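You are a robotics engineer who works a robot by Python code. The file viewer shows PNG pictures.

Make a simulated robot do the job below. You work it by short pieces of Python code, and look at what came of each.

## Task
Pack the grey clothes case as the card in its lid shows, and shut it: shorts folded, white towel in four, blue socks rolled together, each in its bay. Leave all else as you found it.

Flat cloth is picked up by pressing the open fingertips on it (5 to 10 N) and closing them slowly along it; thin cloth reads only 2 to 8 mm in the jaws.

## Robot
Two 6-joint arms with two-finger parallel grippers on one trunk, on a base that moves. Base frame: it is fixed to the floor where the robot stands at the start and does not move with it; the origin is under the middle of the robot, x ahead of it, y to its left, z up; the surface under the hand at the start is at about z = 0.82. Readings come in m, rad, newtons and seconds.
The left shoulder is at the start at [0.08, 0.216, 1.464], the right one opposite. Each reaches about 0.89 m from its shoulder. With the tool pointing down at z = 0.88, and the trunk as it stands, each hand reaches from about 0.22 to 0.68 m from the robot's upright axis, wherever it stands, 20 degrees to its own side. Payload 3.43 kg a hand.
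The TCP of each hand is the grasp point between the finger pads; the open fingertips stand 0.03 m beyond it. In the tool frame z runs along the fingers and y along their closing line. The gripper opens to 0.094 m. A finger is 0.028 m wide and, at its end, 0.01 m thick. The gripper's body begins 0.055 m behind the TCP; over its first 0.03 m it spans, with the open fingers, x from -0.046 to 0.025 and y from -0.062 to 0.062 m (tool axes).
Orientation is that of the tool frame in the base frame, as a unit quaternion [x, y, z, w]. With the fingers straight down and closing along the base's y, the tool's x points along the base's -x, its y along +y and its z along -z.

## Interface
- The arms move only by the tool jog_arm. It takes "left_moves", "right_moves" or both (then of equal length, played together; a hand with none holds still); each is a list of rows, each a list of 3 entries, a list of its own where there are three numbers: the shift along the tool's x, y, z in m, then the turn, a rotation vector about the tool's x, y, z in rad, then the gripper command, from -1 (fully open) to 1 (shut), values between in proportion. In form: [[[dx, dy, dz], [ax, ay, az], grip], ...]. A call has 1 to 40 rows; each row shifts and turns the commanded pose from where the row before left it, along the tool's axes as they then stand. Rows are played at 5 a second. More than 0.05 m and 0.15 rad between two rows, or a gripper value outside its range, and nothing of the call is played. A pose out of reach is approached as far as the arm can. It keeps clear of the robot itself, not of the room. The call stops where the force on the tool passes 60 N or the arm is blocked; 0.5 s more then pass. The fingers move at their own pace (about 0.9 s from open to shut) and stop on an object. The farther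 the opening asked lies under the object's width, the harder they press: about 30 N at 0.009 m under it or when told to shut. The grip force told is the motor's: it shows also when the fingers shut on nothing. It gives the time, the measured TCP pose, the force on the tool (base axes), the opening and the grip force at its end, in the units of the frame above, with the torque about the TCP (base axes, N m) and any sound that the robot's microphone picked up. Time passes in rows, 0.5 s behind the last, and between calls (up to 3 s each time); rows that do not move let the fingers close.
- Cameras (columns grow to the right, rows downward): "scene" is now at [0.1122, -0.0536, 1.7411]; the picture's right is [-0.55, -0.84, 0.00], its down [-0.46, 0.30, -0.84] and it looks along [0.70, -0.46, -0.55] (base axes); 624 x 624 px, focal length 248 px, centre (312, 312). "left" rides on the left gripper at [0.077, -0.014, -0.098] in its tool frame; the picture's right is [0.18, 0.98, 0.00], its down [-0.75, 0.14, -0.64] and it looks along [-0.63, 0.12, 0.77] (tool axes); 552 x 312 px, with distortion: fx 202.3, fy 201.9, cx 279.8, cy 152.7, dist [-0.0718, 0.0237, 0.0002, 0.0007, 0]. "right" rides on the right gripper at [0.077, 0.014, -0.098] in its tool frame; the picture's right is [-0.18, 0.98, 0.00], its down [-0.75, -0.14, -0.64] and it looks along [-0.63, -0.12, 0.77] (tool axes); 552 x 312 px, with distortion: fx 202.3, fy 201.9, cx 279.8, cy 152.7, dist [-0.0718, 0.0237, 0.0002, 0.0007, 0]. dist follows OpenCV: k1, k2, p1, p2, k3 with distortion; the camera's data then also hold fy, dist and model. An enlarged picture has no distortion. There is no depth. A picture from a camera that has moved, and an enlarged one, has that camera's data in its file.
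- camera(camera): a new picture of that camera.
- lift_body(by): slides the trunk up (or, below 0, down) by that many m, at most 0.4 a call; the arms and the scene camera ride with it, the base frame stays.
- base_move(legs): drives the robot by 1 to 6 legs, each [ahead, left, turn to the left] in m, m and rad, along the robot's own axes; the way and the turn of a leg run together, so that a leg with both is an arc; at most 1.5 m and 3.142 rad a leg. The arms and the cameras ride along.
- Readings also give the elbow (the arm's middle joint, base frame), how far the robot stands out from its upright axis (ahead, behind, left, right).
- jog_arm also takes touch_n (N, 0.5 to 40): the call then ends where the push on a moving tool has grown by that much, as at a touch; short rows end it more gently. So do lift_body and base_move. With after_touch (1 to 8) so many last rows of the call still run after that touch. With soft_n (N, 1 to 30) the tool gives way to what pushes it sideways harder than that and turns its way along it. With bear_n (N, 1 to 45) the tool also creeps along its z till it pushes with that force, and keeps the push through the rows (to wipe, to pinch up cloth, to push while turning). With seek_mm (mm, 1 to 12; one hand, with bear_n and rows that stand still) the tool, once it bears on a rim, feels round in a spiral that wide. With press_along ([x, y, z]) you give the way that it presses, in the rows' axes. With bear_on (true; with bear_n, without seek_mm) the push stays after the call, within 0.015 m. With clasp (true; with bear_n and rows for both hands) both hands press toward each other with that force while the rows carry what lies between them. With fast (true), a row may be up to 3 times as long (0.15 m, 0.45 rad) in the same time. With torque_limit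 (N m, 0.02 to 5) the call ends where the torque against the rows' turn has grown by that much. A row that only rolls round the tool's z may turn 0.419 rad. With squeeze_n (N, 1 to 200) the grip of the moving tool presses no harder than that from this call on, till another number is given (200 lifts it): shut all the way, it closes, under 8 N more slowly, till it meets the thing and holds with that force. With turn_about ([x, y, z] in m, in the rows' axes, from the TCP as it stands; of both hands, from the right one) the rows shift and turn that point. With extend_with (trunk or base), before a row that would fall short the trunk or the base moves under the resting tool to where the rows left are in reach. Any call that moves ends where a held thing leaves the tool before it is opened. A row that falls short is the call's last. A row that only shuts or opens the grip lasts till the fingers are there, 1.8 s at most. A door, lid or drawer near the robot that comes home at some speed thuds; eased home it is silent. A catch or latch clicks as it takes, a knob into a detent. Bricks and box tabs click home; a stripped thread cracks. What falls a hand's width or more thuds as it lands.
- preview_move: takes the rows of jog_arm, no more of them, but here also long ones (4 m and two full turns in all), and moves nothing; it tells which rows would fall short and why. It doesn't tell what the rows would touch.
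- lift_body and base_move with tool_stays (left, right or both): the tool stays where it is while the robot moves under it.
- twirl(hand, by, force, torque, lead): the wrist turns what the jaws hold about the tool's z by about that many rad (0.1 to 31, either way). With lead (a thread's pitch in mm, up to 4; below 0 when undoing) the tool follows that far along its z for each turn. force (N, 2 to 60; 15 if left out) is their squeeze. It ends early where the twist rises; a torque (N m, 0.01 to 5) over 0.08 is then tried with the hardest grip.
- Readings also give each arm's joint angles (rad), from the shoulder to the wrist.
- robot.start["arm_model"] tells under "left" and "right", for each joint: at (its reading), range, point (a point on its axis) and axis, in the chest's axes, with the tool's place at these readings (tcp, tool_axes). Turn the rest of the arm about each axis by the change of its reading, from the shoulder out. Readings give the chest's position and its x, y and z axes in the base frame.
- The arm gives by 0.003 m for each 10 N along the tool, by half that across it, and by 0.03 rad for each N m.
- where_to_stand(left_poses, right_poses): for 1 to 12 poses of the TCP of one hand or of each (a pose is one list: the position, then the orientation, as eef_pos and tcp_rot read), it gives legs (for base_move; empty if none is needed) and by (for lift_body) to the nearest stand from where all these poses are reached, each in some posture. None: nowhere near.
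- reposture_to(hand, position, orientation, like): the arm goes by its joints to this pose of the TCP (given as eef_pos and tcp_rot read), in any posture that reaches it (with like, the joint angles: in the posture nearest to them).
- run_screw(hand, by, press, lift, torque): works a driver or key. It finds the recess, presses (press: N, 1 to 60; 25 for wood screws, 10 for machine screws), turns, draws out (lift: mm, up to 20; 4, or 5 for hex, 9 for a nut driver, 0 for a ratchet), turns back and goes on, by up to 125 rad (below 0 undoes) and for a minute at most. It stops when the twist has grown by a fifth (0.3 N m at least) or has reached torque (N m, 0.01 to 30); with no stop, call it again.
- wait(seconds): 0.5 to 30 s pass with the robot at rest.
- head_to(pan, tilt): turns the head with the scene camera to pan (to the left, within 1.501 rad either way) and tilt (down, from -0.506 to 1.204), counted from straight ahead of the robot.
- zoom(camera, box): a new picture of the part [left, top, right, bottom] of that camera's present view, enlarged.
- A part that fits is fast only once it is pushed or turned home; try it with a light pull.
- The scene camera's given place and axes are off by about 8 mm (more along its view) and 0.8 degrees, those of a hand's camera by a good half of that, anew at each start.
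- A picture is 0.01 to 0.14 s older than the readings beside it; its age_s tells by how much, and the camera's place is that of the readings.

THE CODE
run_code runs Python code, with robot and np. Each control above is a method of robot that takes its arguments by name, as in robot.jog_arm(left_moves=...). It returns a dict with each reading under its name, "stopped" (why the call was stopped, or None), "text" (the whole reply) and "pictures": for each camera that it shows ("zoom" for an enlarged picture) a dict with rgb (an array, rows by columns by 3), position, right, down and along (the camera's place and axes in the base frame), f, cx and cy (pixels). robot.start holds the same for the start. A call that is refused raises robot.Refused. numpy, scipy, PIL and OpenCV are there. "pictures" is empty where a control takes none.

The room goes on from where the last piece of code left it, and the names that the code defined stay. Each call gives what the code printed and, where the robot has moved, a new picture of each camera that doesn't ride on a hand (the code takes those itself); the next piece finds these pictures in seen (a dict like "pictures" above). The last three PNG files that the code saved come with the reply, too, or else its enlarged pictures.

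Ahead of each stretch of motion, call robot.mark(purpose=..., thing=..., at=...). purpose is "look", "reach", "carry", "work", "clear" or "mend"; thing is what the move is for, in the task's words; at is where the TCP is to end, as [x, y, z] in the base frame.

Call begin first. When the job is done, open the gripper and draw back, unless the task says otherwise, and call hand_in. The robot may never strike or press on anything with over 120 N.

Request:
begin()

```text
The code runs in /workdir/runs/start0.
clock: 0.0
left_eef_pos: [0.5282, 0.0629, 0.9999]
left_tcp_rot: [0.0, 1.0, 0.0, 0.0]
left_force: [0.0, 0.0, 0.0]
left_torque: [0.0, 0.0, 0.0]
left_grip_width: 0.0941
left_grip_force: 0.1
left_joint angles: [-0.328, 0.356, 0.0, 1.545, 0.0, -1.899, 0.328]
left_elbow: [0.232, 0.164, 1.137]
right_eef_pos: [0.3566, -0.2918, 0.9981]
right_tcp_rot: [0.001, 1.0, -0.002, 0.001]
right_force: [0.0, 0.0, 0.0]
right_torque: [0.0, 0.0, 0.0]
right_grip_width: 0.0941
right_grip_force: 0.1
right_joint angles: [0.267, -0.147, 0.0, 2.162, -0.003, -2.012, -0.265]
right_elbow: [0.064, -0.211, 1.1]
trunk travel left (down, up): [-0.796, 0.044]
robot x, y, heading: [0.0032, -0.0005, -0.004]
stands out: [0.58, 0.33, 0.3, 0.35]
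chest position: [0.0003, -0.0001, 1.4642]
chest axes: [[1.0, 0.0, -0.0002], [0.0, 1.0, 0.0], [0.0002, 0.0, 1.0]]
head pan, tilt: [-0.579, 0.581]
at 0 s; pictures: scene
```

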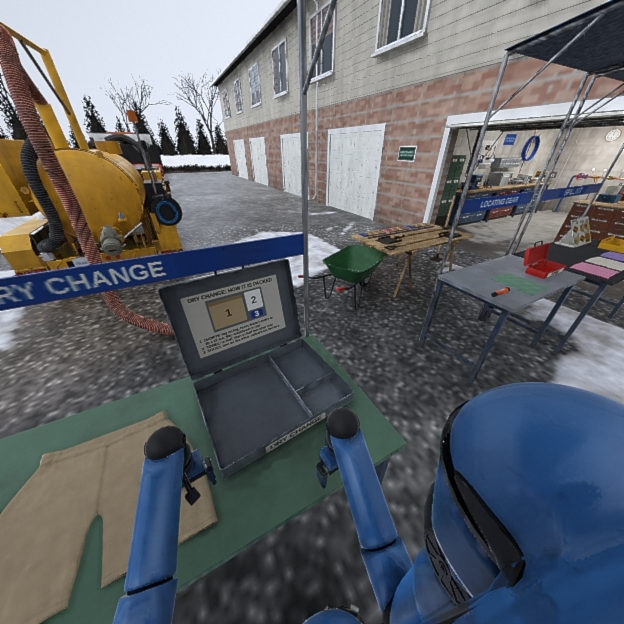

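```python
r=robot.zoom(camera="scene",box=[175,260,305,370])
print(r['text'])
print(robot.start.keys())
print(robot.start['arm_model'])
from PIL import Image
Image.fromarray(r['pictures']['zoom']['rgb']).save('card.png')
r=robot.zoom(camera="scene",box=[170,320,380,490])
Image.fromarray(r['pictures']['zoom']['rgb']).save('case.png')
```

```text
4.80 times; it has an f, cx and cy of its own
dict_keys(['stopped', 'text', 'clock', 'left_eef_pos', 'left_tcp_rot', 'left_force', 'left_torque', 'left_grip_width', 'left_grip_force', 'left_joint angles', 'left_elbow', 'right_eef_pos', 'right_tcp_rot', 'right_force', 'right_torque', 'right_grip_width', 'right_grip_force', 'right_joint angles', 'right_elbow', 'trunk travel left (down, up)', 'robot x, y, heading', 'stands out', 'chest position', 'chest axes', 'head pan, tilt', 'pictures', 'arm_model'])
{'left': {'at': [-0.32882, 0.35517, 0.0, 1.54479, -0.00052, -1.89962, 0.3283], 'range': [[-1.8675, 1.8675], [-1.15192, 2.16421], [0.0, 0.0], [0.03491, 2.56563], [-2.86234, 2.86234], [-2.00713, 2.00713], [-3.00197, 3.00197]], 'point': [[0.0797, 0.2157, 0.1021], [0.0797, 0.2157, 0.0002], [0.1155, 0.2035, -0.1017], [0.2319, 0.1638, -0.3267], [0.3343, 0.1289, -0.3288], [0.5277, 0.0629, -0.259], [0.5277, 0.0629, -0.329]], 'axis': [[-0.0002, 0.0, 1.0], [-0.3228, -0.9465, 0.0], [0.0, 0.0, 0.0], [-0.3228, -0.9465, 0.0], [-0.8956, 0.3055, -0.3235], [-0.3227, -0.9465, -0.0005], [-0.0007, -0.0003, 1.0]], 'slides': [False, False, False, False, False, False, False], 'tcp': [0.5278, 0.063, -0.464], 'tool_axes': [[-1.0, 0.0003, -0.0007], [0.0003, 1.0, 0.0003], [0.0007, 0.0003, -1.0]]}, 'right': {'at': [0.26651, -0.14713, 0.0, 2.16176, -0.00367, -2.01219, -0.26616], 'range': [[-1.8675, 1.8675], [-1.15192, 2.16421], [0.0, 0.0], [0.03491, 2.56563], [-2.86234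, 2.86234], [-2.00713, 2.00713], [-3.00197, 3.00197]], 'point': [[0.0797, -0.2156, 0.1021], [0.0797, -0.2156, 0.0002], [0.0644, -0.2114, -0.1073], [0.0638, -0.2112, -0.3637], [0.1677, -0.2396, -0.3535], [0.3558, -0.2909, -0.2607], [0.3559, -0.2912, -0.3307]], 'axis': [[0.0002, 0.0, -1.0], [-0.2633, -0.9647, 0.0], [0.0, 0.0, 0.0], [-0.2633, -0.9647, 0.0], [0.8711, -0.2378, 0.4296], [-0.2648, -0.9643, 0.0032], [0.0018, -0.0038, -1.0]], 'slides': [False, False, False, False, False, False, False], 'tcp': [0.3562, -0.2917, -0.4657], 'tool_axes': [[-1.0, 0.0019, -0.0018], [0.0019, 1.0, -0.0038], [0.0018, -0.0038, -1.0]]}}
at 0 s; pictures: card.png, case.png
```

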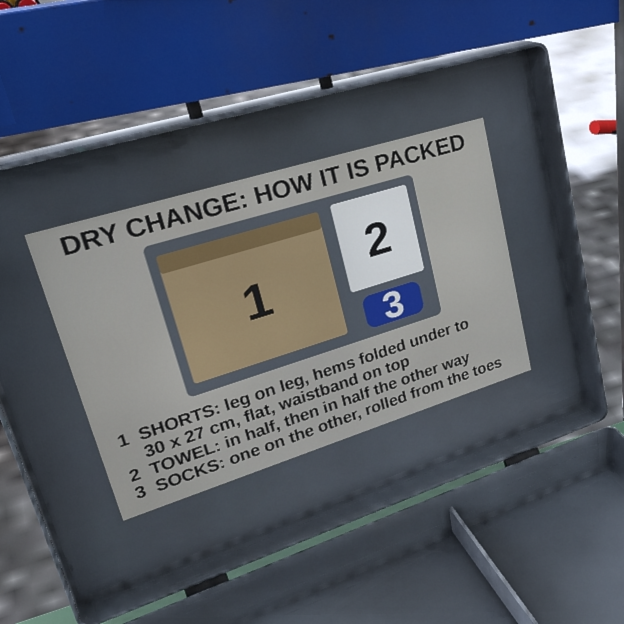

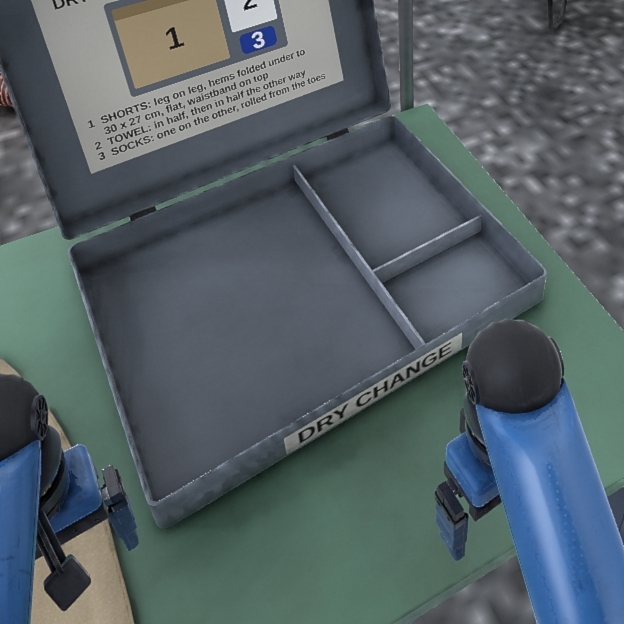

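```python
pic0=robot.start['pictures']['scene']
robot.mark(purpose="look",thing="shorts, towel and socks",at=[0.5282, 0.0629, 0.9999])
r=robot.head_to(pan=0.45,tilt=0.85)
print(r['text'])
print(r['pictures'].keys())
```

```text
clock: 1.7
left_eef_pos: [0.5282, 0.0629, 0.9999]
left_tcp_rot: [0.0, 1.0, 0.0, 0.0]
left_force: [0.0, 0.0, 0.0]
left_torque: [0.01, 0.0, 0.0]
left_grip_width: 0.0941
left_grip_force: 0.1
left_joint angles: [-0.328, 0.356, 0.0, 1.545, 0.0, -1.899, 0.328]
left_elbow: [0.232, 0.164, 1.137]
right_eef_pos: [0.3565, -0.2918, 0.9981]
right_tcp_rot: [0.001, 1.0, -0.002, 0.001]
right_force: [0.0, 0.1, 0.0]
right_torque: [-0.01, 0.0, 0.0]
right_grip_width: 0.0941
right_grip_force: 0.0
right_joint angles: [0.267, -0.147, 0.0, 2.162, -0.003, -2.012, -0.265]
right_elbow: [0.064, -0.211, 1.1]
trunk travel left (down, up): [-0.796, 0.044]
robot x, y, heading: [0.0032, -0.0005, -0.004]
stands out: [0.58, 0.33, 0.3, 0.35]
chest position: [0.0002, -0.0001, 1.4642]
chest axes: [[1.0, 0.0, -0.0002], [0.0, 1.0, 0.0001], [0.0002, -0.0001, 1.0]]
head pan, tilt: [0.45, 0.852]
dict_keys([])
at 2 s; pictures: scene
```

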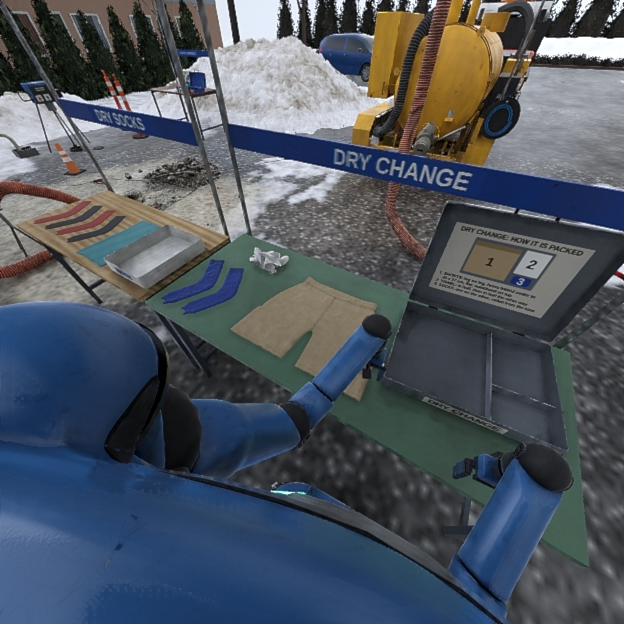

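```python
pic1=seen['scene']
print({k:v for k,v in pic1.items() if k!='rgb'})
def Z(cam,box,name):
    r=robot.zoom(camera=cam,box=box)
    p=r['pictures']['zoom']
    Image.fromarray(p['rgb']).save(name)
    return p
z1=Z("scene",[150,225,300,335],'a.png')
z2=Z("scene",[220,255,400,415],'b.png')
z3=Z("scene",[240,235,300,285],'c.png')
```

```text
{'position': array([0.1068, 0.0369, 1.7162]), 'right': array([ 4.360e-01, -8.999e-01, -1.000e-04]), 'down': array([-0.6772, -0.328 , -0.6587]), 'along': array([ 0.5928,  0.2873, -0.7524]), 'f': 248.5, 'cx': 312.0, 'cy': 312.0, 'age_s': 0.035}
at 2 s; pictures: a.png, b.png, c.png
```

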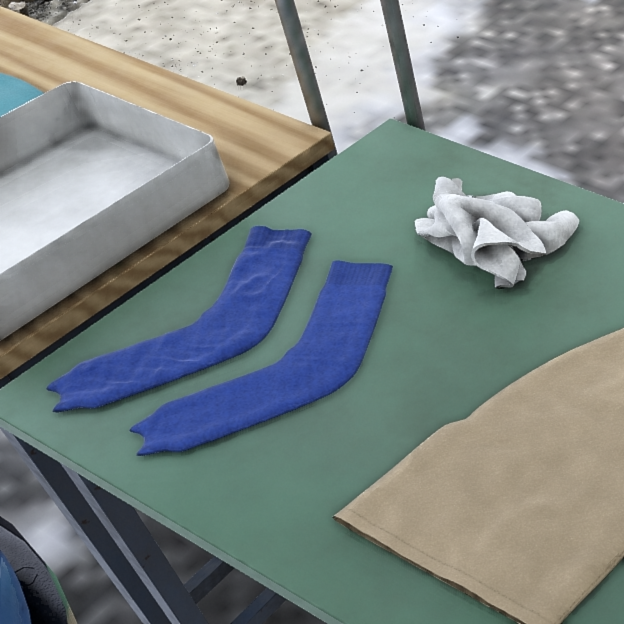

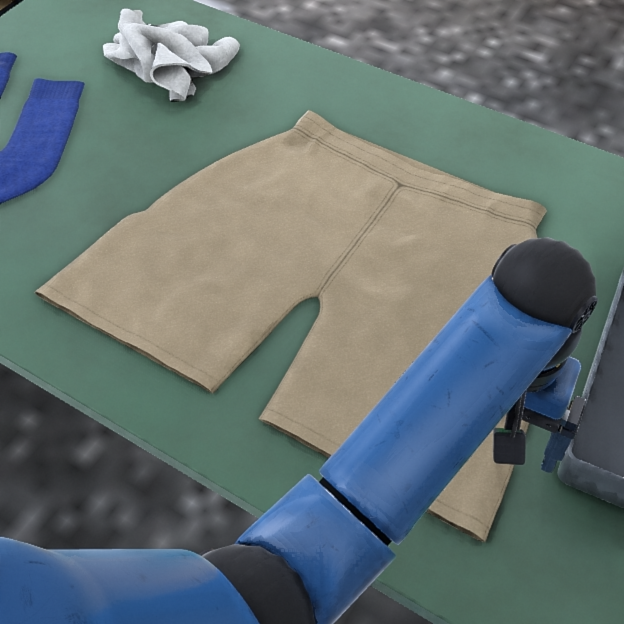

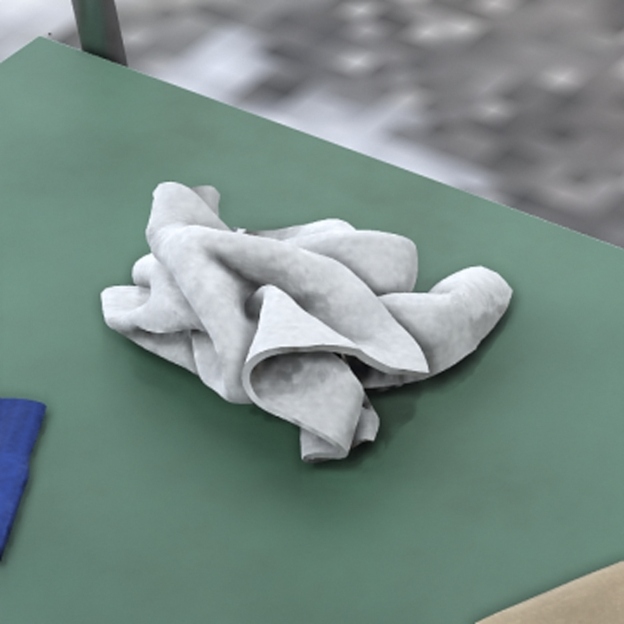

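```python
import cv2
from scipy.spatial.transform import Rotation as Rot
TZ=0.82
def ray(p,u,v):
    if 'dist' in p and p['dist'] is not None:
        K=np.array([[p['f'],0,p['cx']],[0,p.get('fy',p['f']),p['cy']],[0,0,1]])
        x,y=cv2.undistortPoints(np.array([[[u,v]]],float),K,np.array(p['dist'],float))[0,0]
    else:
        x=(u-p['cx'])/p['f'];y=(v-p['cy'])/p.get('fy',p['f'])
    d=np.array(p['along'])+x*np.array(p['right'])+y*np.array(p['down'])
    return np.array(p['position']),d/np.linalg.norm(d)
def W(p,u,v,z=None):
    z=TZ if z is None else z
    o,d=ray(p,u,v); return o+d*(z-o[2])/d[2]
def proj(p,P):
    P=np.asarray(P,float); d=P-np.array(p['position'])
    zc=d@np.array(p['along']); x=d@np.array(p['right'])/zc; y=d@np.array(p['down'])/zc
    if 'dist' in p and p['dist'] is not None:
        k1,k2,p1,p2,k3=p['dist']; r2=x*x+y*y; s=1+k1*r2+k2*r2*r2+k3*r2**3
        x,y=x*s+2*p1*x*y+p2*(r2+2*x*x),y*s+p1*(r2+2*y*y)+2*p2*x*y
    u=p['cx']+p['f']*x; v=p['cy']+p.get('fy',p['f'])*y
    u=np.where(zc>0.01,u,-1e4)
    return np.stack([u,v],-1)
def tri(*obs):
    A=np.zeros((3,3));b=np.zeros(3)
    rs=[ray(*o) for o in obs]
    for o,d in rs:
        M=np.eye(3)-np.outer(d,d);A+=M;b+=M@o
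    X=np.linalg.solve(A,b)
    return X,[float(np.linalg.norm(np.cross(X-o,d))) for o,d in rs]
def ortho(p,xr,yr,name,z=None,res=0.001,grid=0.05,pts=None):
    z=TZ if z is None else z
    xs=np.arange(xr[1],xr[0],-res);ys=np.arange(yr[1],yr[0],-res)
    X,Y=np.meshgrid(xs,ys,indexing='ij')
    uv=proj(p,np.stack([X,Y,np.full_like(X,z)],-1)).astype(np.float32)
    im=cv2.remap(p['rgb'],uv[...,0]-0.5,uv[...,1]-0.5,cv2.INTER_CUBIC)
    raw=im.copy()
    if grid:
        ov=im.copy()
        for x in np.arange(np.ceil(xr[0]/grid)*grid,xr[1],grid):
            i=int(round((xr[1]-x)/res));cv2.line(ov,(0,i),(im.shape[1],i),(255,255,0),1)
        for y in np.arange(np.ceil(yr[0]/grid)*grid,yr[1],grid):
            j=int(round((yr[1]-y)/res));cv2.line(ov,(j,0),(j,im.shape[0]),(255,255,0),1)
        im=cv2.addWeighted(ov,0.25,im,0.75,0)
        for x in np.arange(np.ceil(xr[0]/grid)*grid,xr[1],grid):
            i=int(round((xr[1]-x)/res));cv2.putText(im,"%.2f"%x,(2,i-2),0,0.38,(255,255,0),1)
        for y in np.arange(np.ceil(yr[0]/grid)*grid,yr[1],grid):
            j=int(round((yr[1]-y)/res));cv2.putText(im,"%.2f"%y,(j+2,12),0,0.38,(255,255,0),1)
    if pts is not None:
        for q in pts:
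            cv2.circle(im,(int(round((yr[1]-q[1])/res)),int(round((xr[1]-q[0])/res))),4,(255,0,0),1)
    if name: Image.fromarray(im).save(name)
    return raw
ortho(pic1,(0.15,1.1),(-0.7,1.3),'a.png',res=0.0016,grid=0.1)
ortho(pic0,(0.15,1.1),(-0.7,0.7),'b.png',res=0.0016,grid=0.1)
ortho(z2,(0.3,1.0),(0.0,0.8),'c.png',res=0.001,grid=0.05);
```

```text
at 2 s; pictures: a.png, b.png, c.png
```

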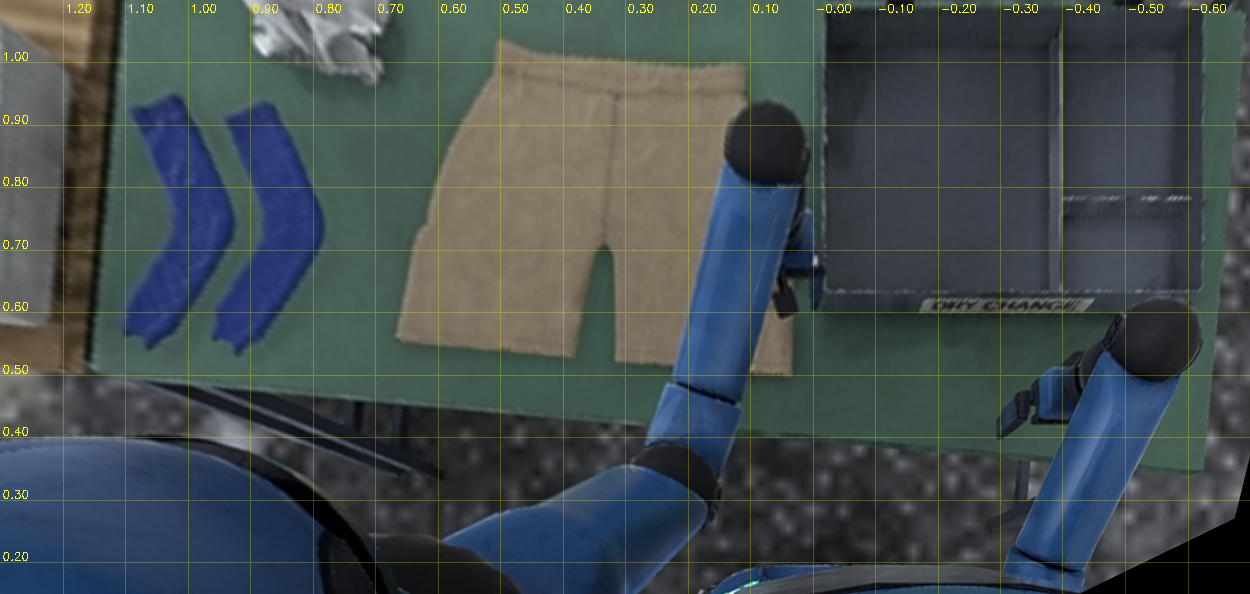

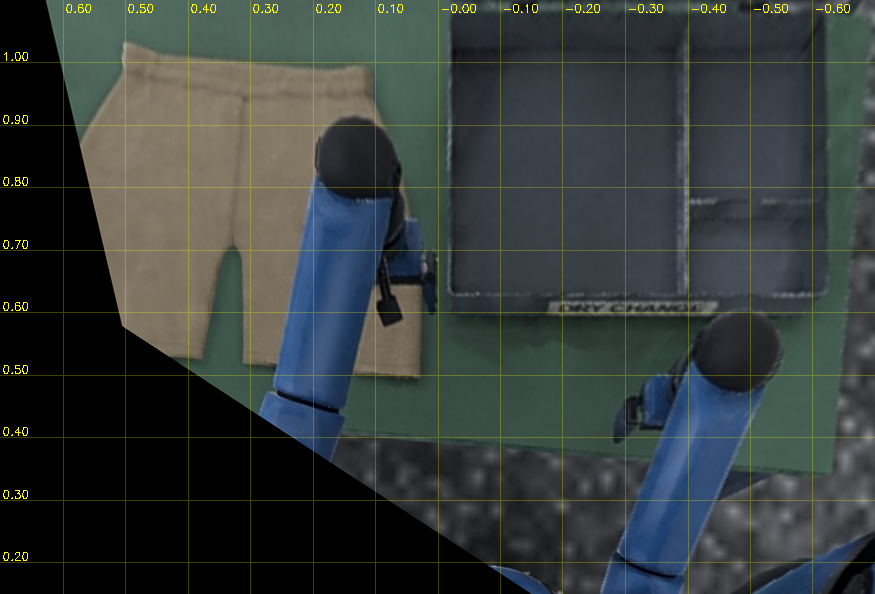

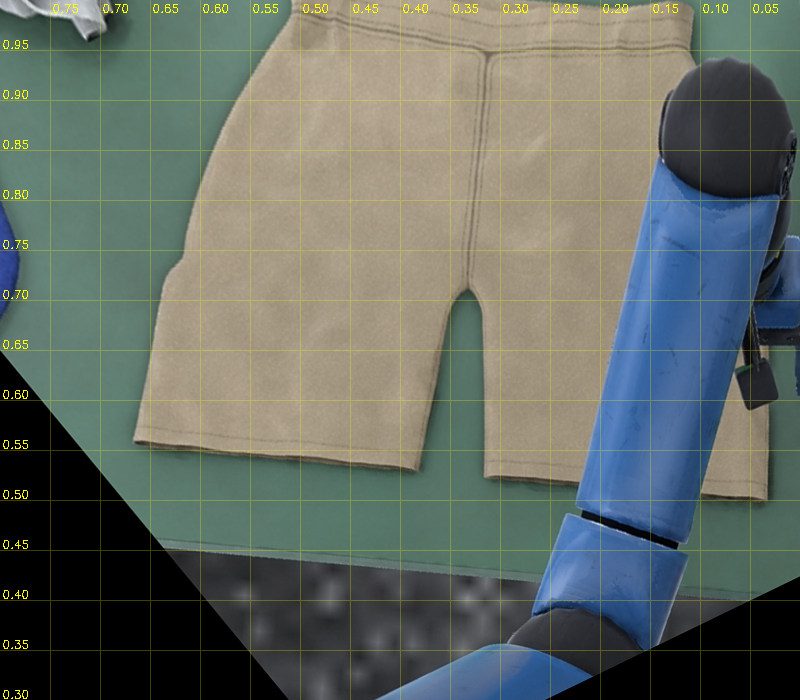

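```python
def cam(c,name=None,scale=2):
    p=robot.camera(camera=c)['pictures'][c]
    if name:
        Image.fromarray(cv2.resize(p['rgb'],None,fx=scale,fy=scale,interpolation=cv2.INTER_CUBIC)).save(name)
    return p
L0=cam('left','a.png');R0=cam('right','b.png')
print({k:v for k,v in L0.items() if k!='rgb'})
z4=Z("scene",[140,300,600,624],'c.png')
```

```text
{'position': array([0.4523, 0.0491, 1.0981]), 'right': array([-1.827e-01,  9.832e-01,  7.000e-04]), 'down': array([0.7538, 0.1395, 0.6421]), 'along': array([ 0.6312,  0.1179, -0.7666]), 'f': 202.3, 'cx': 279.8, 'cy': 152.7, 'fy': 201.9, 'dist': array([-0.0718,  0.0237,  0.0002,  0.0007,  0.    ]), 'model': 'radial', 'age_s': 0.035}
at 2 s; pictures: a.png, b.png, c.png
```

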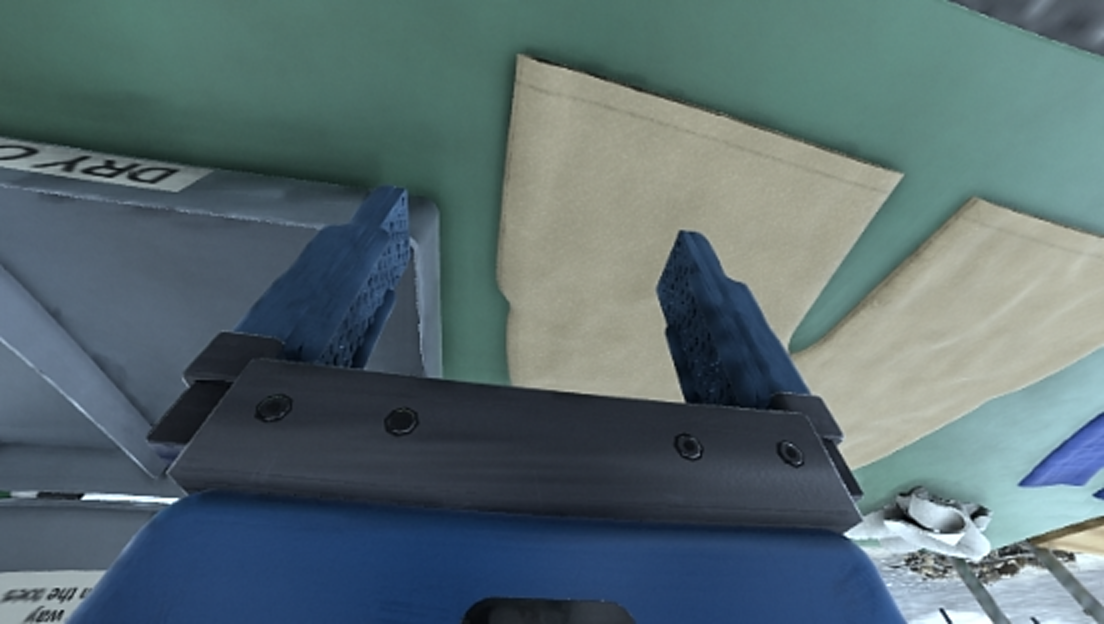

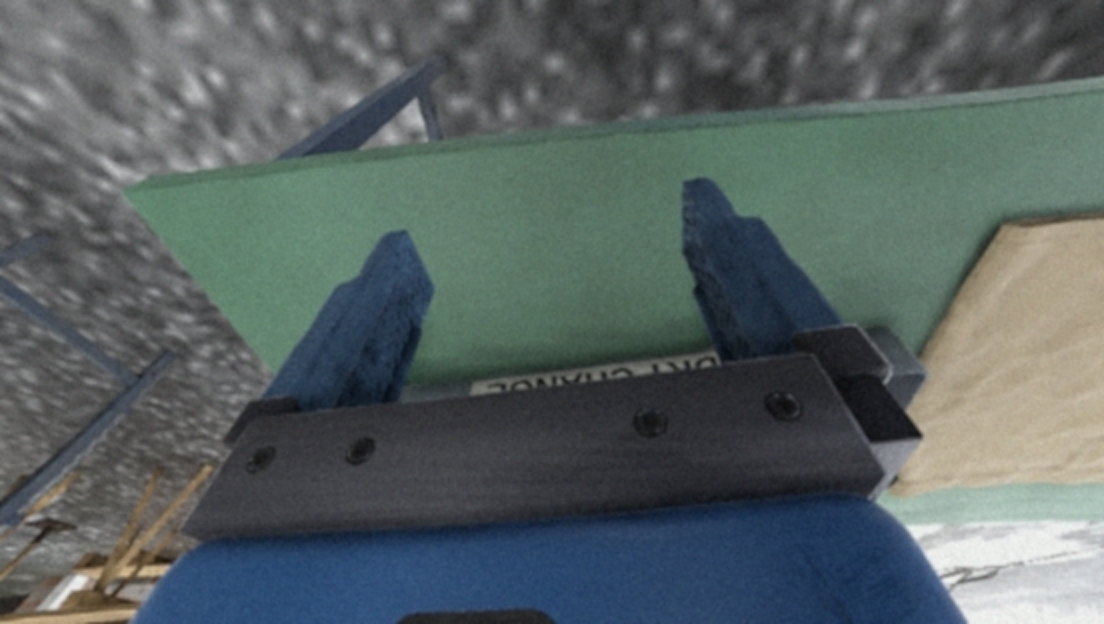

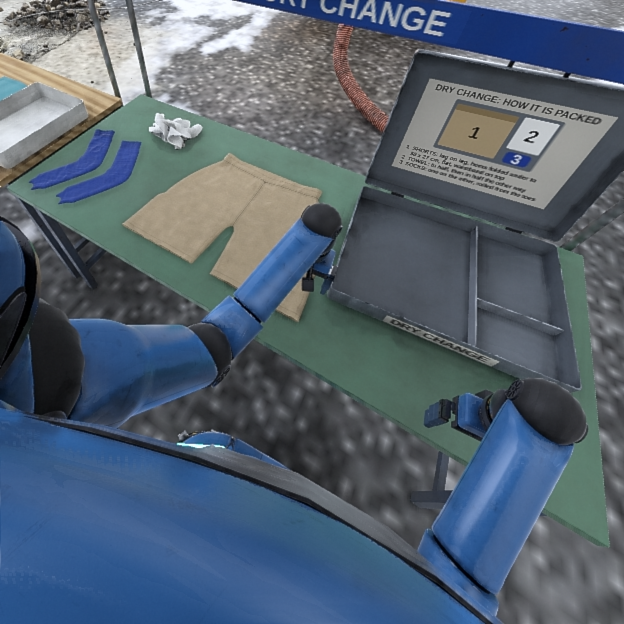

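```python
np.set_printoptions(precision=3,suppress=True,linewidth=150)
print('hem RO',tri((L0,518/2,54/2),(R0,1002/2,224/2),(z2,486,541)))
print('hem RI',tri((L0,904/2,174/2),(z2,260,419)))
print('hem LI',tri((L0,975/2,198/2),(z2,214,391)))
print('crotch',tri((L0,792/2,352/2),(z2,315,297)))
print('tab corner',tri((R0,124/2,189/2),(z4,609,546),(pic0,405,445)))
zc0=Z("scene",[370,280,590,470],'a.png')
zl=Z("scene",[400,190,624,350],'b.png')
# start-view zoom of the case had box [170,320,380,490]
print({k:v for k,v in zc0.items() if k!='rgb'})
```

```text
hem RO (array([0.491, 0.033, 0.827]), [0.0012342373726107153, 0.006648210069230841, 0.006280466917799063])
hem RI (array([0.514, 0.31 , 0.83 ]), [0.004491835855686973, 0.004491835855686812])
hem LI (array([0.52 , 0.375, 0.832]), [0.005853588957760852, 0.0058535889577608])
crotch (array([0.704, 0.335, 0.822]), [0.004757474743190052, 0.004757474743189842])
tab corner (array([ 0.339, -0.611,  0.832]), [0.007531412616653657, 0.006902160902013161, 0.0009454206583898469])
{'position': array([0.107, 0.037, 1.716]), 'right': array([ 0.436, -0.9  , -0.   ]), 'down': array([-0.677, -0.328, -0.659]), 'along': array([ 0.593,  0.287, -0.752]), 'f': 704.8, 'cx': -164.5, 'cy': 133.3, 'age_s': 0.035}
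at 2 s; pictures: a.png, b.png
```

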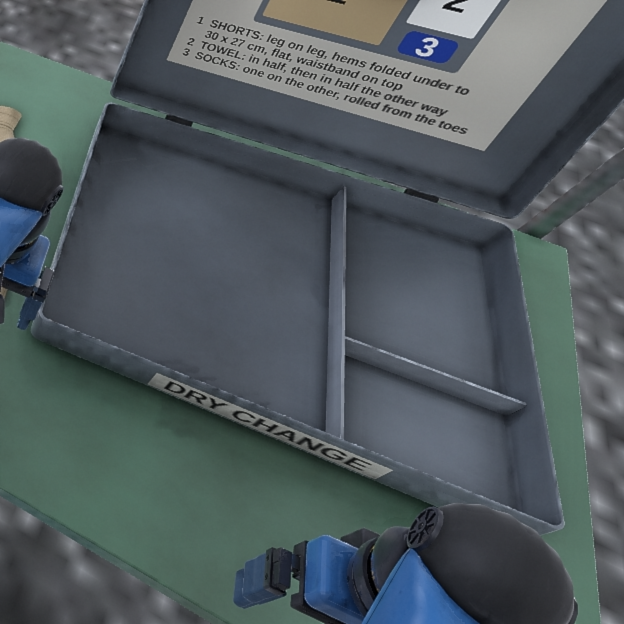

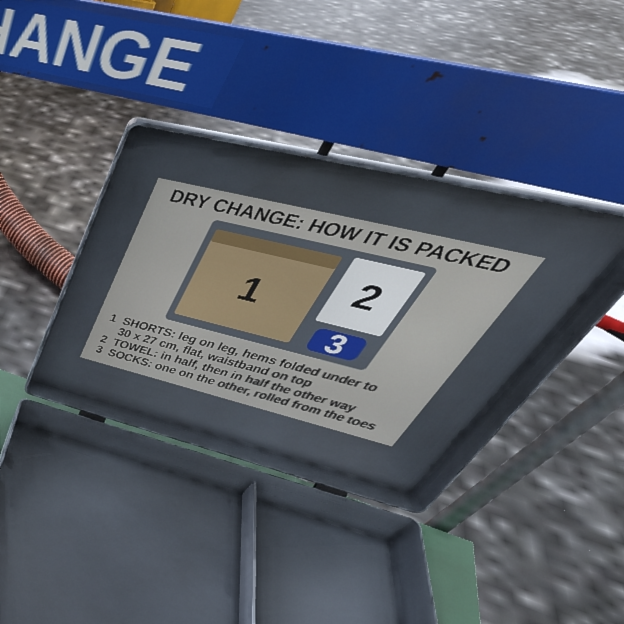

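```python
zh=Z("scene",[490,185,590,245],'a.png')
# case rim height: front-left corner and label
for z in (0.87,0.88,0.89):
    print(z,[W(zc0,*q,z) for q in [(105,102),(37,312),(514,226),(564,524),(344,187),(343,438),(345,338),(526,404)]])
print('bottom FL',W(zc0,34,337,0.82), 'floor',[W(zc0,*q,0.825) for q in [(331,199),(484,248),(345,356),(503,412)]])
print('label R corner top',tri((L0,212/2,169/2),(zc0,157,373)))
# lid top corners
print('lid TL',tri((zl,133,118),(pic0,158,288)))
for x in (1.0,1.05,1.1,1.15,1.2):
    o,d=ray(zl,133,118);print(o+d*(x-o[0])/d[0])
im=cv2.resize(pic0['rgb'][220:400,140:340],None,fx=5,fy=5,interpolation=cv2.INTER_CUBIC);Image.fromarray(im).save('b.png')
```

```text
0.87 [array([ 1.031, -0.013,  0.87 ]), array([ 0.609, -0.012,  0.87 ]), array([ 1.038, -0.591,  0.87 ]), array([ 0.613, -0.587,  0.87 ]), array([ 1.009, -0.371,  0.87 ]), array([ 0.608, -0.373,  0.87 ]), array([ 0.745, -0.374,  0.87 ]), array([ 0.746, -0.569,  0.87 ])]
0.88 [array([ 1.02 , -0.012,  0.88 ]), array([ 0.603, -0.011,  0.88 ]), array([ 1.027, -0.583,  0.88 ]), array([ 0.607, -0.58 ,  0.88 ]), array([ 0.998, -0.366,  0.88 ]), array([ 0.602, -0.368,  0.88 ]), array([ 0.737, -0.369,  0.88 ]), array([ 0.739, -0.562,  0.88 ])]
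0.89 [array([ 1.009, -0.011,  0.89 ]), array([ 0.597, -0.011,  0.89 ]), array([ 1.016, -0.576,  0.89 ]), array([ 0.601, -0.573,  0.89 ]), array([ 0.988, -0.361,  0.89 ]), array([ 0.596, -0.363,  0.89 ]), array([ 0.729, -0.364,  0.89 ]), array([ 0.731, -0.555,  0.89 ])]
bottom FL [ 0.601 -0.021  0.82 ] floor [array([ 1.022, -0.375,  0.825]), array([ 1.023, -0.579,  0.825]), array([ 0.751, -0.396,  0.825]), array([ 0.756, -0.574,  0.825])]
label R corner top (array([ 0.604, -0.174,  0.833]), [0.009404413237384963, 0.009404413237385025])
lid TL (array([ 1.221, -0.02 ,  1.265]), [0.0029948250314197414, 0.0029948250314194213])
[ 1.    -0.008  1.357]
[ 1.05  -0.01   1.337]
[ 1.1   -0.013  1.317]
[ 1.15  -0.015  1.297]
[ 1.2   -0.018  1.277]
at 2 s; pictures: a.png, b.png
```

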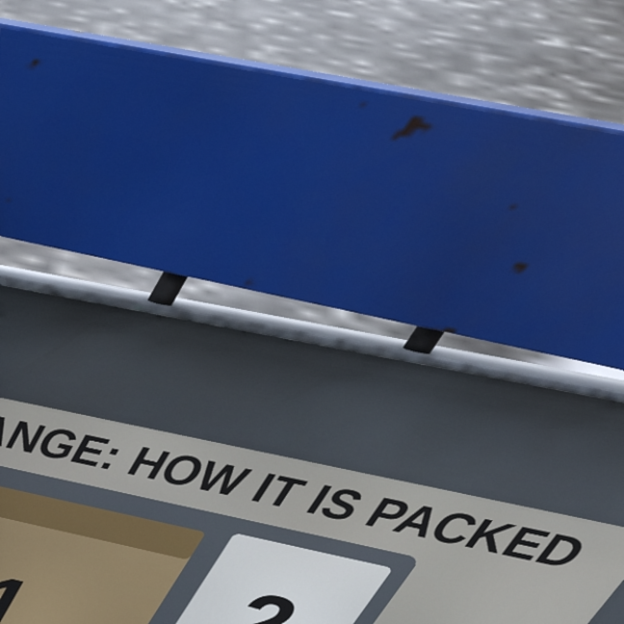

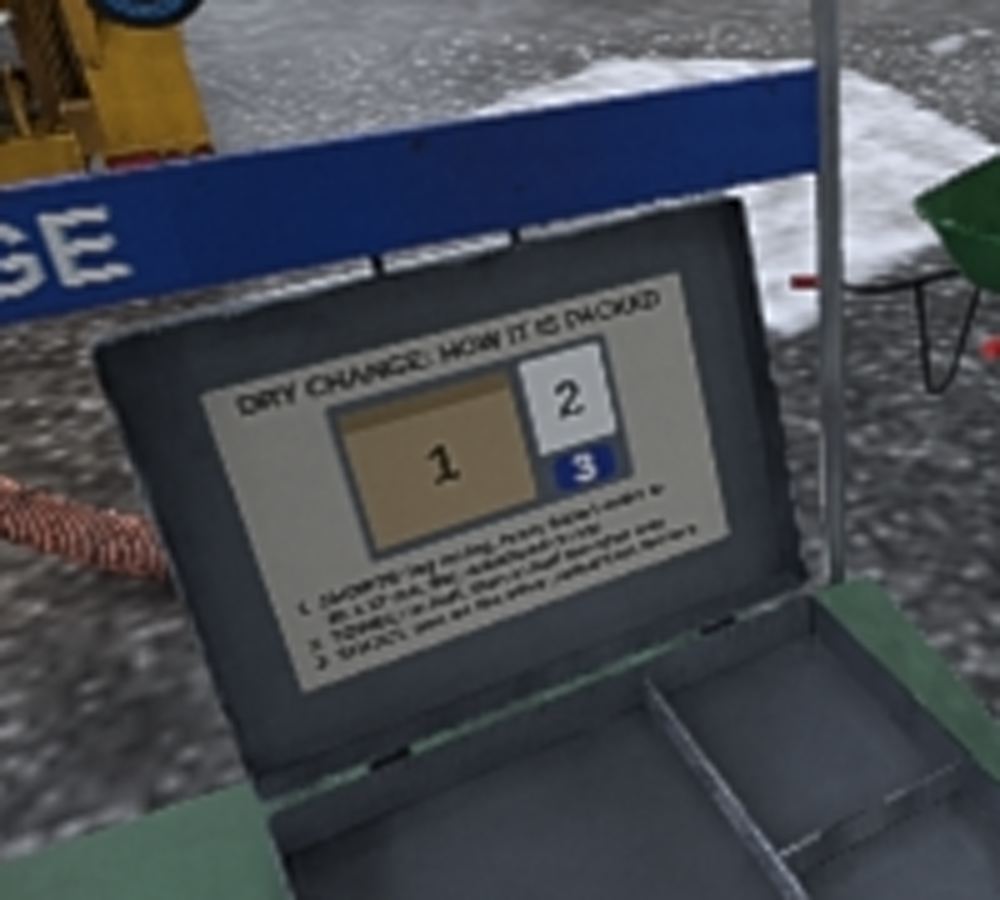

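```python
from scipy.optimize import least_squares
from scipy.spatial.transform import Slerp
from scipy.interpolate import PchipInterpolator, CubicSpline
AM=robot.start['arm_model']
JI=[0,1,3,4,5,6]
def fk(h,q):
    m=AM[h];R=np.eye(3);t=np.zeros(3);pts=[]
    for i in range(7):
        p=np.array(m['point'][i]);pts.append(R@p+t)
        if i==2: continue
        a=np.array(m['axis'][i]);Ri=Rot.from_rotvec(a/np.linalg.norm(a)*(q[i]-m['at'][i])).as_matrix()
        t=R@(p-Ri@p)+t;R=R@Ri
    return R@np.array(m['tcp'])+t,R@np.array(m['tool_axes']).T,np.array(pts)
def Rz(a): return Rot.from_rotvec([0,0,a]).as_matrix()
def ik(h,P,Rm,stand,q0=None):
    # stand=(x,y,heading,chest z)
    Rb=Rz(stand[2]);c=np.array([stand[0],stand[1],stand[3]])
    Pl=Rb.T@(np.array(P)-c);Rl=Rb.T@Rm
    rg=np.array(AM[h]['range'])[JI]
    q0=np.array(AM[h]['at'] if q0 is None else q0,float)
    def f(x):
        q=np.zeros(7);q[JI]=x;p,R,_=fk(h,q)
        return np.r_[p-Pl,0.2*Rot.from_matrix(R@Rl.T).as_rotvec()]
    s=least_squares(f,np.clip(q0[JI],rg[:,0]+1e-3,rg[:,1]-1e-3),bounds=(rg[:,0],rg[:,1]),xtol=1e-6,ftol=1e-8)
    q=np.zeros(7);q[JI]=s.x;p,R,pts=fk(h,q)
    return q,float(np.linalg.norm(s.fun)),(Rb@np.vstack([pts[[1,3,5]],p]).T).T+c
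R_DOWN=np.diag([-1.,1,-1])
def ori(yaw=0,tilt=0,tdir=0):
    "fingers down, turned by yaw (deg) about the vertical, then fingertips swung by tilt (deg) toward compass direction tdir (deg)"
    a=np.radians(tdir);ax=np.array([np.sin(a),-np.cos(a),0])
    return Rot.from_rotvec(ax*np.radians(tilt)).as_matrix()@Rz(np.radians(yaw))@R_DOWN
print(ori(0,30,0)[:,2])
def segd(a,b,c,d):
    t=np.linspace(0,1,15)[:,None];A=a+(b-a)*t;B=c+(d-c)*t
    return np.linalg.norm(A[:,None]-B[None],axis=2).min()
def armgap(pl,pr):
    return min(segd(pl[i],pl[i+1],pr[j],pr[j+1]) for i in range(3) for j in range(3))
print(ik('left',[0.5282,0.0629,0.9999],R_DOWN,(0,0,0,1.4642)))
print('leg foot R',W(R0,440/2,62/2,0.0),'leg joint',tri((R0,422/2,88/2),(z4,441,497)))
Z("scene",[420,490,520,570],'a.png');zleg=Z("scene",[140,290,240,390],'b.png');zb=Z("scene",[255,455,375,535],'c.png')
```

```text
[ 0.5    0.    -0.866]
(array([-0.329,  0.356,  0.   ,  1.542,  0.   , -1.899,  0.328]), 9.08397126807796e-12, array([[0.08 , 0.216, 1.464],
       [0.232, 0.164, 1.138],
       [0.528, 0.063, 1.205],
       [0.528, 0.063, 1.   ]]))
leg foot R [ 0.38  -0.591  0.   ] leg joint (array([ 0.38 , -0.535,  0.347]), [0.0010683910383299422, 0.0010683910383299134])
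at 2 s; pictures: a.png, b.png, c.png
```

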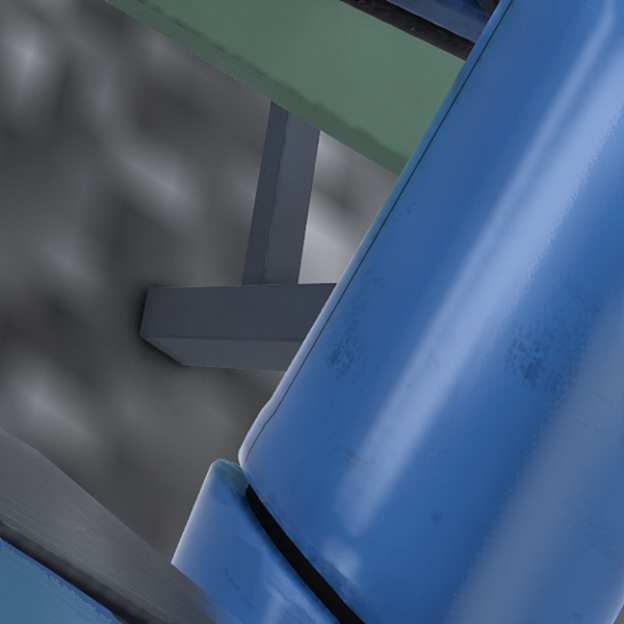

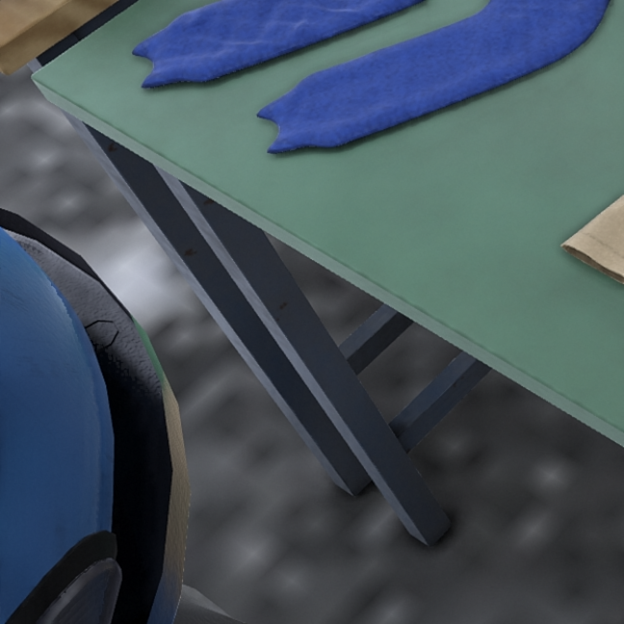

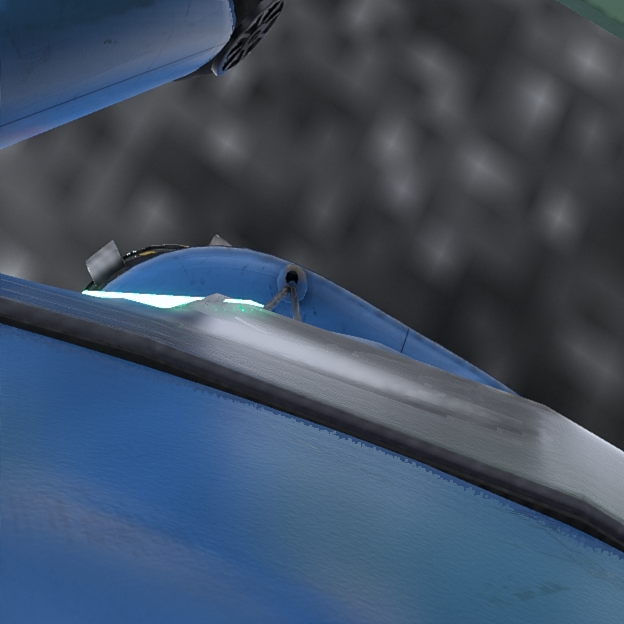

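```python
for z in (0.15,0.25,0.35): print(z,W(zb,290,262,z),W(zb,510,392,z),W(zb,130,255,z))
print('left leg',W(zleg,430,545,0),W(zleg,355,493,0))
for nm,q in dict(WL=(310,111),WR=(546,207),HLO=(36,291),HLI=(214,391),HRI=(260,419),HRO=(486,541),crotch=(315,297),wc=(410,160)).items():
    print(nm,W(z2,*q,0.825))
for nm,q in dict(HRO=(518,54),HRI=(904,174),HLI=(975,198),crotch=(792,352)).items(): print(nm,'L',W(L0,q[0]/2,q[1]/2,0.825))
print('R',W(R0,501,112,0.825))
print('table corners',W(z4,609,546,0.82),W(z4,0,189,0.82),W(z4,142,95,0.82),W(z4,583,254,0.82))
# candidate stands: far hand / near hand
def test(stand,PL,RL,PR,RR):
    ql,el,pl=ik('left',PL,RL,stand);qr,er,pr=ik('right',PR,RR,stand)
    print(stand,'errL %.3f errR %.3f gap %.2f'%(el,er,armgap(pl,pr)),'elbow z',pl[1,2].round(2),pr[1,2].round(2));print('   ',ql,qr)
for hd in (20,30,40):
  for cz in (1.3,1.38):
    h=np.radians(hd)
    test((0.19,0.36,h,cz),[0.585,0.64,0.85],ori(0),[0.985,0.49,0.85],ori(0,25,0))
    test((0.16,-0.10,h,cz),[0.53,0.055,0.85],ori(0),[0.955,0.125,0.85],ori(0,25,0))
```

```text
0.15 [0.259 0.118 0.15 ] [ 0.259 -0.114  0.15 ] [0.195 0.265 0.15 ]
0.25 [0.25  0.113 0.25 ] [ 0.249 -0.105  0.25 ] [0.189 0.251 0.25 ]
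0.35 [0.24  0.108 0.35 ] [ 0.24  -0.095  0.35 ] [0.183 0.236 0.35 ]
left leg [0.54  1.102 0.   ] [0.554 1.232 0.   ]
WL [1.03  0.5   0.825]
WR [0.991 0.109 0.825]
HLO [0.558 0.663 0.825]
HLI [0.53  0.38  0.825]
HRI [0.521 0.313 0.825]
HRO [0.499 0.033 0.825]
crotch [0.707 0.333 0.825]
wc [0.996 0.318 0.825]
HRO L [0.491 0.032 0.825]
HRI L [0.511 0.311 0.825]
HLI L [0.516 0.379 0.825]
crotch L [0.695 0.33  0.825]
R [0.485 0.034 0.825]
table corners [ 0.349 -0.623  0.82 ] [0.494 1.169 0.82 ] [1.236 1.078 0.82 ] [ 1.089 -0.693  0.82 ]
(0.19, 0.36, np.float64(0.3490658503988659), 1.3) errL 0.004 errR 0.005 gap 0.29 elbow z 0.95 1.16
    [-0.223  0.155  0.     1.866  0.    -2.007 -0.126] [-0.149  1.073  0.     0.218 -0.256 -0.904  0.616]
(0.16, -0.1, np.float64(0.3490658503988659), 1.3) errL 0.006 errR 0.043 gap 0.17 elbow z 0.94 1.16
    [-0.55   0.094  0.     1.938  0.    -2.007  0.201] [-0.264  1.08   0.     0.218 -0.295 -0.835  0.741]
(0.19, 0.36, np.float64(0.3490658503988659), 1.38) errL 0.000 errR 0.034 gap 0.29 elbow z 1.02 1.2
    [-0.223  0.116  0.     1.666 -0.    -1.782 -0.126] [-0.143  0.955  0.     0.218 -0.275 -0.717  0.646]
(0.16, -0.1, np.float64(0.3490658503988659), 1.38) errL 0.000 errR 0.072 gap 0.18 elbow z 1.02 1.21
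    [-0.55   0.059  0.     1.735  0.    -1.795  0.201] [-0.257  0.97   0.     0.218 -0.311 -0.676  0.77 ]
(0.19, 0.36, np.float64(0.5235987755982988), 1.3) errL 0.000 errR 0.000 gap 0.28 elbow z 0.96 1.07
    [-0.401  0.268  0.     1.719  0.    -1.987 -0.122] [ 0.043  0.78   0.     0.803 -0.211 -1.199  0.519]
(0.16, -0.1, np.float64(0.5235987755982988), 1.3) errL 0.001 errR 0.013 gap 0.17 elbow z 0.95 1.16
    [-0.697  0.209  0.     1.8    0.    -2.007  0.174] [-0.084  1.075  0.     0.218 -0.299 -0.91   0.74 ]
(0.19, 0.36, np.float64(0.5235987755982988), 1.38) errL 0.000 errR 0.006 gap 0.29 elbow z 1.04 1.2
    [-0.401  0.228  0.     1.52   0.    -1.748 -0.122] [ 0.045  0.944  0.     0.218 -0.277 -0.773  0.637]
(0.16, -0.1, np.float64(0.5235987755982988), 1.38) errL 0.000 errR 0.042 gap 0.19 elbow z 1.03 1.2
    [-0.697  0.166  0.     1.603  0.    -1.769  0.174] [-0.077  0.959  0.     0.218 -0.319 -0.729  0.773]
(0.19, 0.36, np.float64(0.6981317007977318), 1.3) errL 0.000 errR 0.000 gap 0.27 elbow z 0.98 1.03
    [-0.565  0.374  0.     1.561  0.    -1.935 -0.133] [ 0.251  0.634  0.     1.07  -0.19  -1.311  0.459]
(0.16, -0.1, np.float64(0.6981317007977318), 1.3) errL 0.000 errR 0.000 gap 0.13 elbow z 0.97 1.09
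    [-0.835  0.307  0.     1.663  0.    -1.969  0.137] [ 0.11   0.845  0.     0.679 -0.258 -1.166  0.646]
(0.19, 0.36, np.float64(0.6981317007977318), 1.38) errL 0.000 errR 0.000 gap 0.27 elbow z 1.05 1.12
    [-0.565  0.344  0.     1.354  0.    -1.698 -0.133] [ 0.251  0.677  0.     0.739 -0.215 -1.029  0.522]
(0.16, -0.1, np.float64(0.6981317007977318), 1.38) errL 0.000 errR 0.015 gap 0.19 elbow z 1.04 1.2
    [-0.835  0.27   0.     1.461  0.    -1.731  0.137] [ 0.114  0.948  0.     0.218 -0.321 -0.782  0.762]
at 2 s; pictures: none, as the robot has not moved
```

```python
S=dict(robot.start)
def upd(r,show=True):
    for k,v in r.items():
        if k not in('pictures','text'): S[k]=v
    if show: st()
    return r
def st():
    print('t',S['clock'],'stopped:',S['stopped'],'| base',S['robot x, y, heading'],'chest z',S['chest position'][2])
    for h in('left','right'):
        print(' ',h,np.array(S[h+'_eef_pos']),'z-axis',Rcur(h)[:,2].round(2),'F',S[h+'_force'],'w',S[h+'_grip_width'],'gf',S[h+'_grip_force'],'q',np.array(S[h+'_joint angles'])[JI].round(2))
def Pcur(h): return np.array(S[h+'_eef_pos'],float)
def Rcur(h): return Rot.from_quat(S[h+'_tcp_rot']).as_matrix()
def stand(): 
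    b=S['robot x, y, heading'];return (b[0],b[1],b[2],S['chest position'][2])
GW={'left':0.094,'right':0.094}   # commanded openings
def gcmd(w): return float(np.clip(1-2*w/0.094,-1,1))
def curve(h,keys,smooth=True):
    "keys: list of (pos,R,width) ; None keeps the last. returns function of s in [0,len(keys)]"
    P=[Pcur(h)];R=[Rcur(h)];G=[GW[h]]
    for p,r,g in keys:
        P.append(P[-1] if p is None else np.array(p,float));R.append(R[-1] if r is None else r);G.append(G[-1] if g is None else g)
    return np.array(P),Rot.from_matrix(np.array(R)),np.array(G)
def plan(left=None,right=None,v=0.2,w=0.6,smooth=True,hold=0,ease=True,minrows=1):
    ks={h:k for h,k in(('left',left),('right',right)) if k is not None}
    C={h:curve(h,k) for h,k in ks.items()};n=len(next(iter(ks.values())))
    dur=np.zeros(n)
    for h,(P,R,G) in C.items():
        d=np.linalg.norm(np.diff(P,axis=0),axis=1)/v;a=(R[:-1].inv()*R[1:]).magnitude()/w
        dur=np.maximum(dur,np.maximum(np.maximum(d,a),np.abs(np.diff(G))/0.1))
    T=np.r_[0,np.cumsum(np.maximum(dur,0.02))]
    N=max(minrows,int(np.ceil(T[-1]/0.2*(1.12 if ease else 1))))
    while True:
        u=np.linspace(0,1,N+1)
        if ease and N>=4:
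            sp=np.ones(N);sp[0]=sp[-1]=0.5;u=np.r_[0,np.cumsum(sp)]/sp.sum()
        t=np.clip(u*T[-1],0,T[-1]);out={};poses={};ok=True
        for h,(P,R,G) in C.items():
            p=PchipInterpolator(T,P)(t) if smooth and n>1 else np.stack([np.interp(t,T,P[:,i]) for i in range(3)],1)
            r=Slerp(T,R)(t);g=np.interp(t,T,G);rows=[]
            for i in range(N):
                d=r[i].inv().apply(p[i+1]-p[i]);a=(r[i].inv()*r[i+1]).as_rotvec()
                if np.linalg.norm(d)>0.0495 or np.linalg.norm(a)>0.148: ok=False
                rows.append([d.tolist(),a.tolist(),gcmd(g[i+1])])
            rows+=[[[0,0,0],[0,0,0],gcmd(G[-1])]]*hold
            out[h+'_moves']=rows;poses[h]=(p,r,G[-1])
        if ok: return out,poses
        N+=1
def check(poses,stand_=None,verbose=True):
    s=stand() if stand_ is None else stand_;pts={};res={}
    for h in('left','right'):
        q=np.array(S[h+'_joint angles'])
        if h in poses:
            p,r,_=poses[h];L=[];E=[];Q=[]
            for i in range(len(p)):
                q,e,pp=ik(h,p[i],r[i].as_matrix(),s,q);L.append(pp);E.append(e);Q.append(q)
            pts[h]=L;Q=np.array(Q);res[h]=max(E)
            if verbose: print(h,'rows',len(p)-1,'max err %.3f at %d'%(max(E),np.argmax(E)),'min elbow z %.2f'%min(x[1,2] for x in L),'max dq %.2f'%np.abs(np.diff(Q,axis=0)).max(),'end q',q[JI].round(2))
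        else: pts[h]=[ik(h,Pcur(h),Rcur(h),s,q)[2]]
    n=max(len(x) for x in pts.values())
    g=[armgap(pts['left'][min(i,len(pts['left'])-1)],pts['right'][min(i,len(pts['right'])-1)]) for i in range(n)]
    if verbose: print('min arm gap %.2f at %d'%(min(g),np.argmin(g)))
    return res,min(g)
def go(left=None,right=None,v=0.2,w=0.6,smooth=True,hold=0,ease=True,minrows=1,dry=False,show=True,tol=0.006,**kw):
    out,poses=plan(left,right,v,w,smooth,hold,ease,minrows)
    res,g=check(poses,verbose=dry)
    if dry:
        if len(next(iter(out.values())))<=40: print(robot.preview_move(**out)['text'])
        return
    if max(res.values())>tol:
        check(poses);raise Exception('out of reach by my model')
    n=len(next(iter(out.values())))
    for i in range(0,n,40):
        r=robot.jog_arm(**{k:x[i:i+40] for k,x in out.items()},**kw)
        if r['stopped']: break
    for h in poses:
        if not r['stopped']: GW[h]=poses[h][2]
    upd(r,show)
    for ln in r['text'].split('\n'):
        if any(s in ln.lower() for s in('sound','short','heard','reach')): print('  !!',ln)
    return r
def leg_to(x,y,hd):
    b=S['robot x, y, heading'];d=Rz(-b[2])[:2,:2]@np.array([x-b[0],y-b[1]]);th=hd-b[2]
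    if abs(th)>1e-4:
        V=np.array([[np.sin(th),np.cos(th)-1],[1-np.cos(th),np.sin(th)]])/th;d=np.linalg.solve(V,d)
    return [float(d[0]),float(d[1]),float(th)]
def drive(x,y,hd_deg,**kw):
    return upd(robot.base_move(legs=[leg_to(x,y,np.radians(hd_deg))],**kw))
def tcp(tip,R): return np.array(tip,float)-0.03*R[:,2]
def lean(R,deg,tdir):
    a=np.radians(tdir);return Rot.from_rotvec(np.array([np.sin(a),-np.cos(a),0])*np.radians(deg)).as_matrix()@R
upd(robot.start,False)
A=(0.185,-0.04,np.radians(35),1.33);B=(0.205,0.20,np.radians(35),1.33)
RLg=ori(-4);RRg=ori(-4,22,-4)
test(A,tcp([0.525,0.06,0.822],RLg),RLg,tcp([0.96,0.135,0.822],RRg),RRg)
RLm=lean(RLg,10,-94);RRm=lean(RRg,0,-94)
test(A,tcp([0.535,0.225,1.02],RLm),RLm,tcp([0.96,0.19,0.92],RRm),RRm)
RLe=lean(RLg,35,-94);RRe=lean(ori(-4,30,-4),25,-94)
test(B,tcp([0.58,0.62,0.84],RLe),RLe,tcp([0.985,0.46,0.84],RRe),RRe)
```

```text
(0.185, -0.04, np.float64(0.6108652381980153), 1.33) errL 0.000 errR 0.000 gap 0.12 elbow z 0.98 1.09
    [-0.909  0.194  0.     1.731  0.    -1.925  0.228] [ 0.051  0.74   0.     0.797 -0.236 -1.231  0.674]
(0.185, -0.04, np.float64(0.6108652381980153), 1.33) errL 0.096 errR 0.000 gap 0.24 elbow z 0.98 1.12
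    [-0.388  0.203  0.     2.177  0.285 -2.007 -0.086] [-0.024  0.863  0.     0.871 -0.247 -1.44   0.701]
(0.205, 0.2, np.float64(0.6108652381980153), 1.33) errL 0.000 errR 0.047 gap 0.33 elbow z 1.05 1.18
    [ 0.032  0.597  0.     1.031  0.499 -2.006 -0.587] [-0.166  1.033  0.     0.218 -0.69  -1.111  0.947]
at 2 s; pictures: none, as the robot has not moved
```

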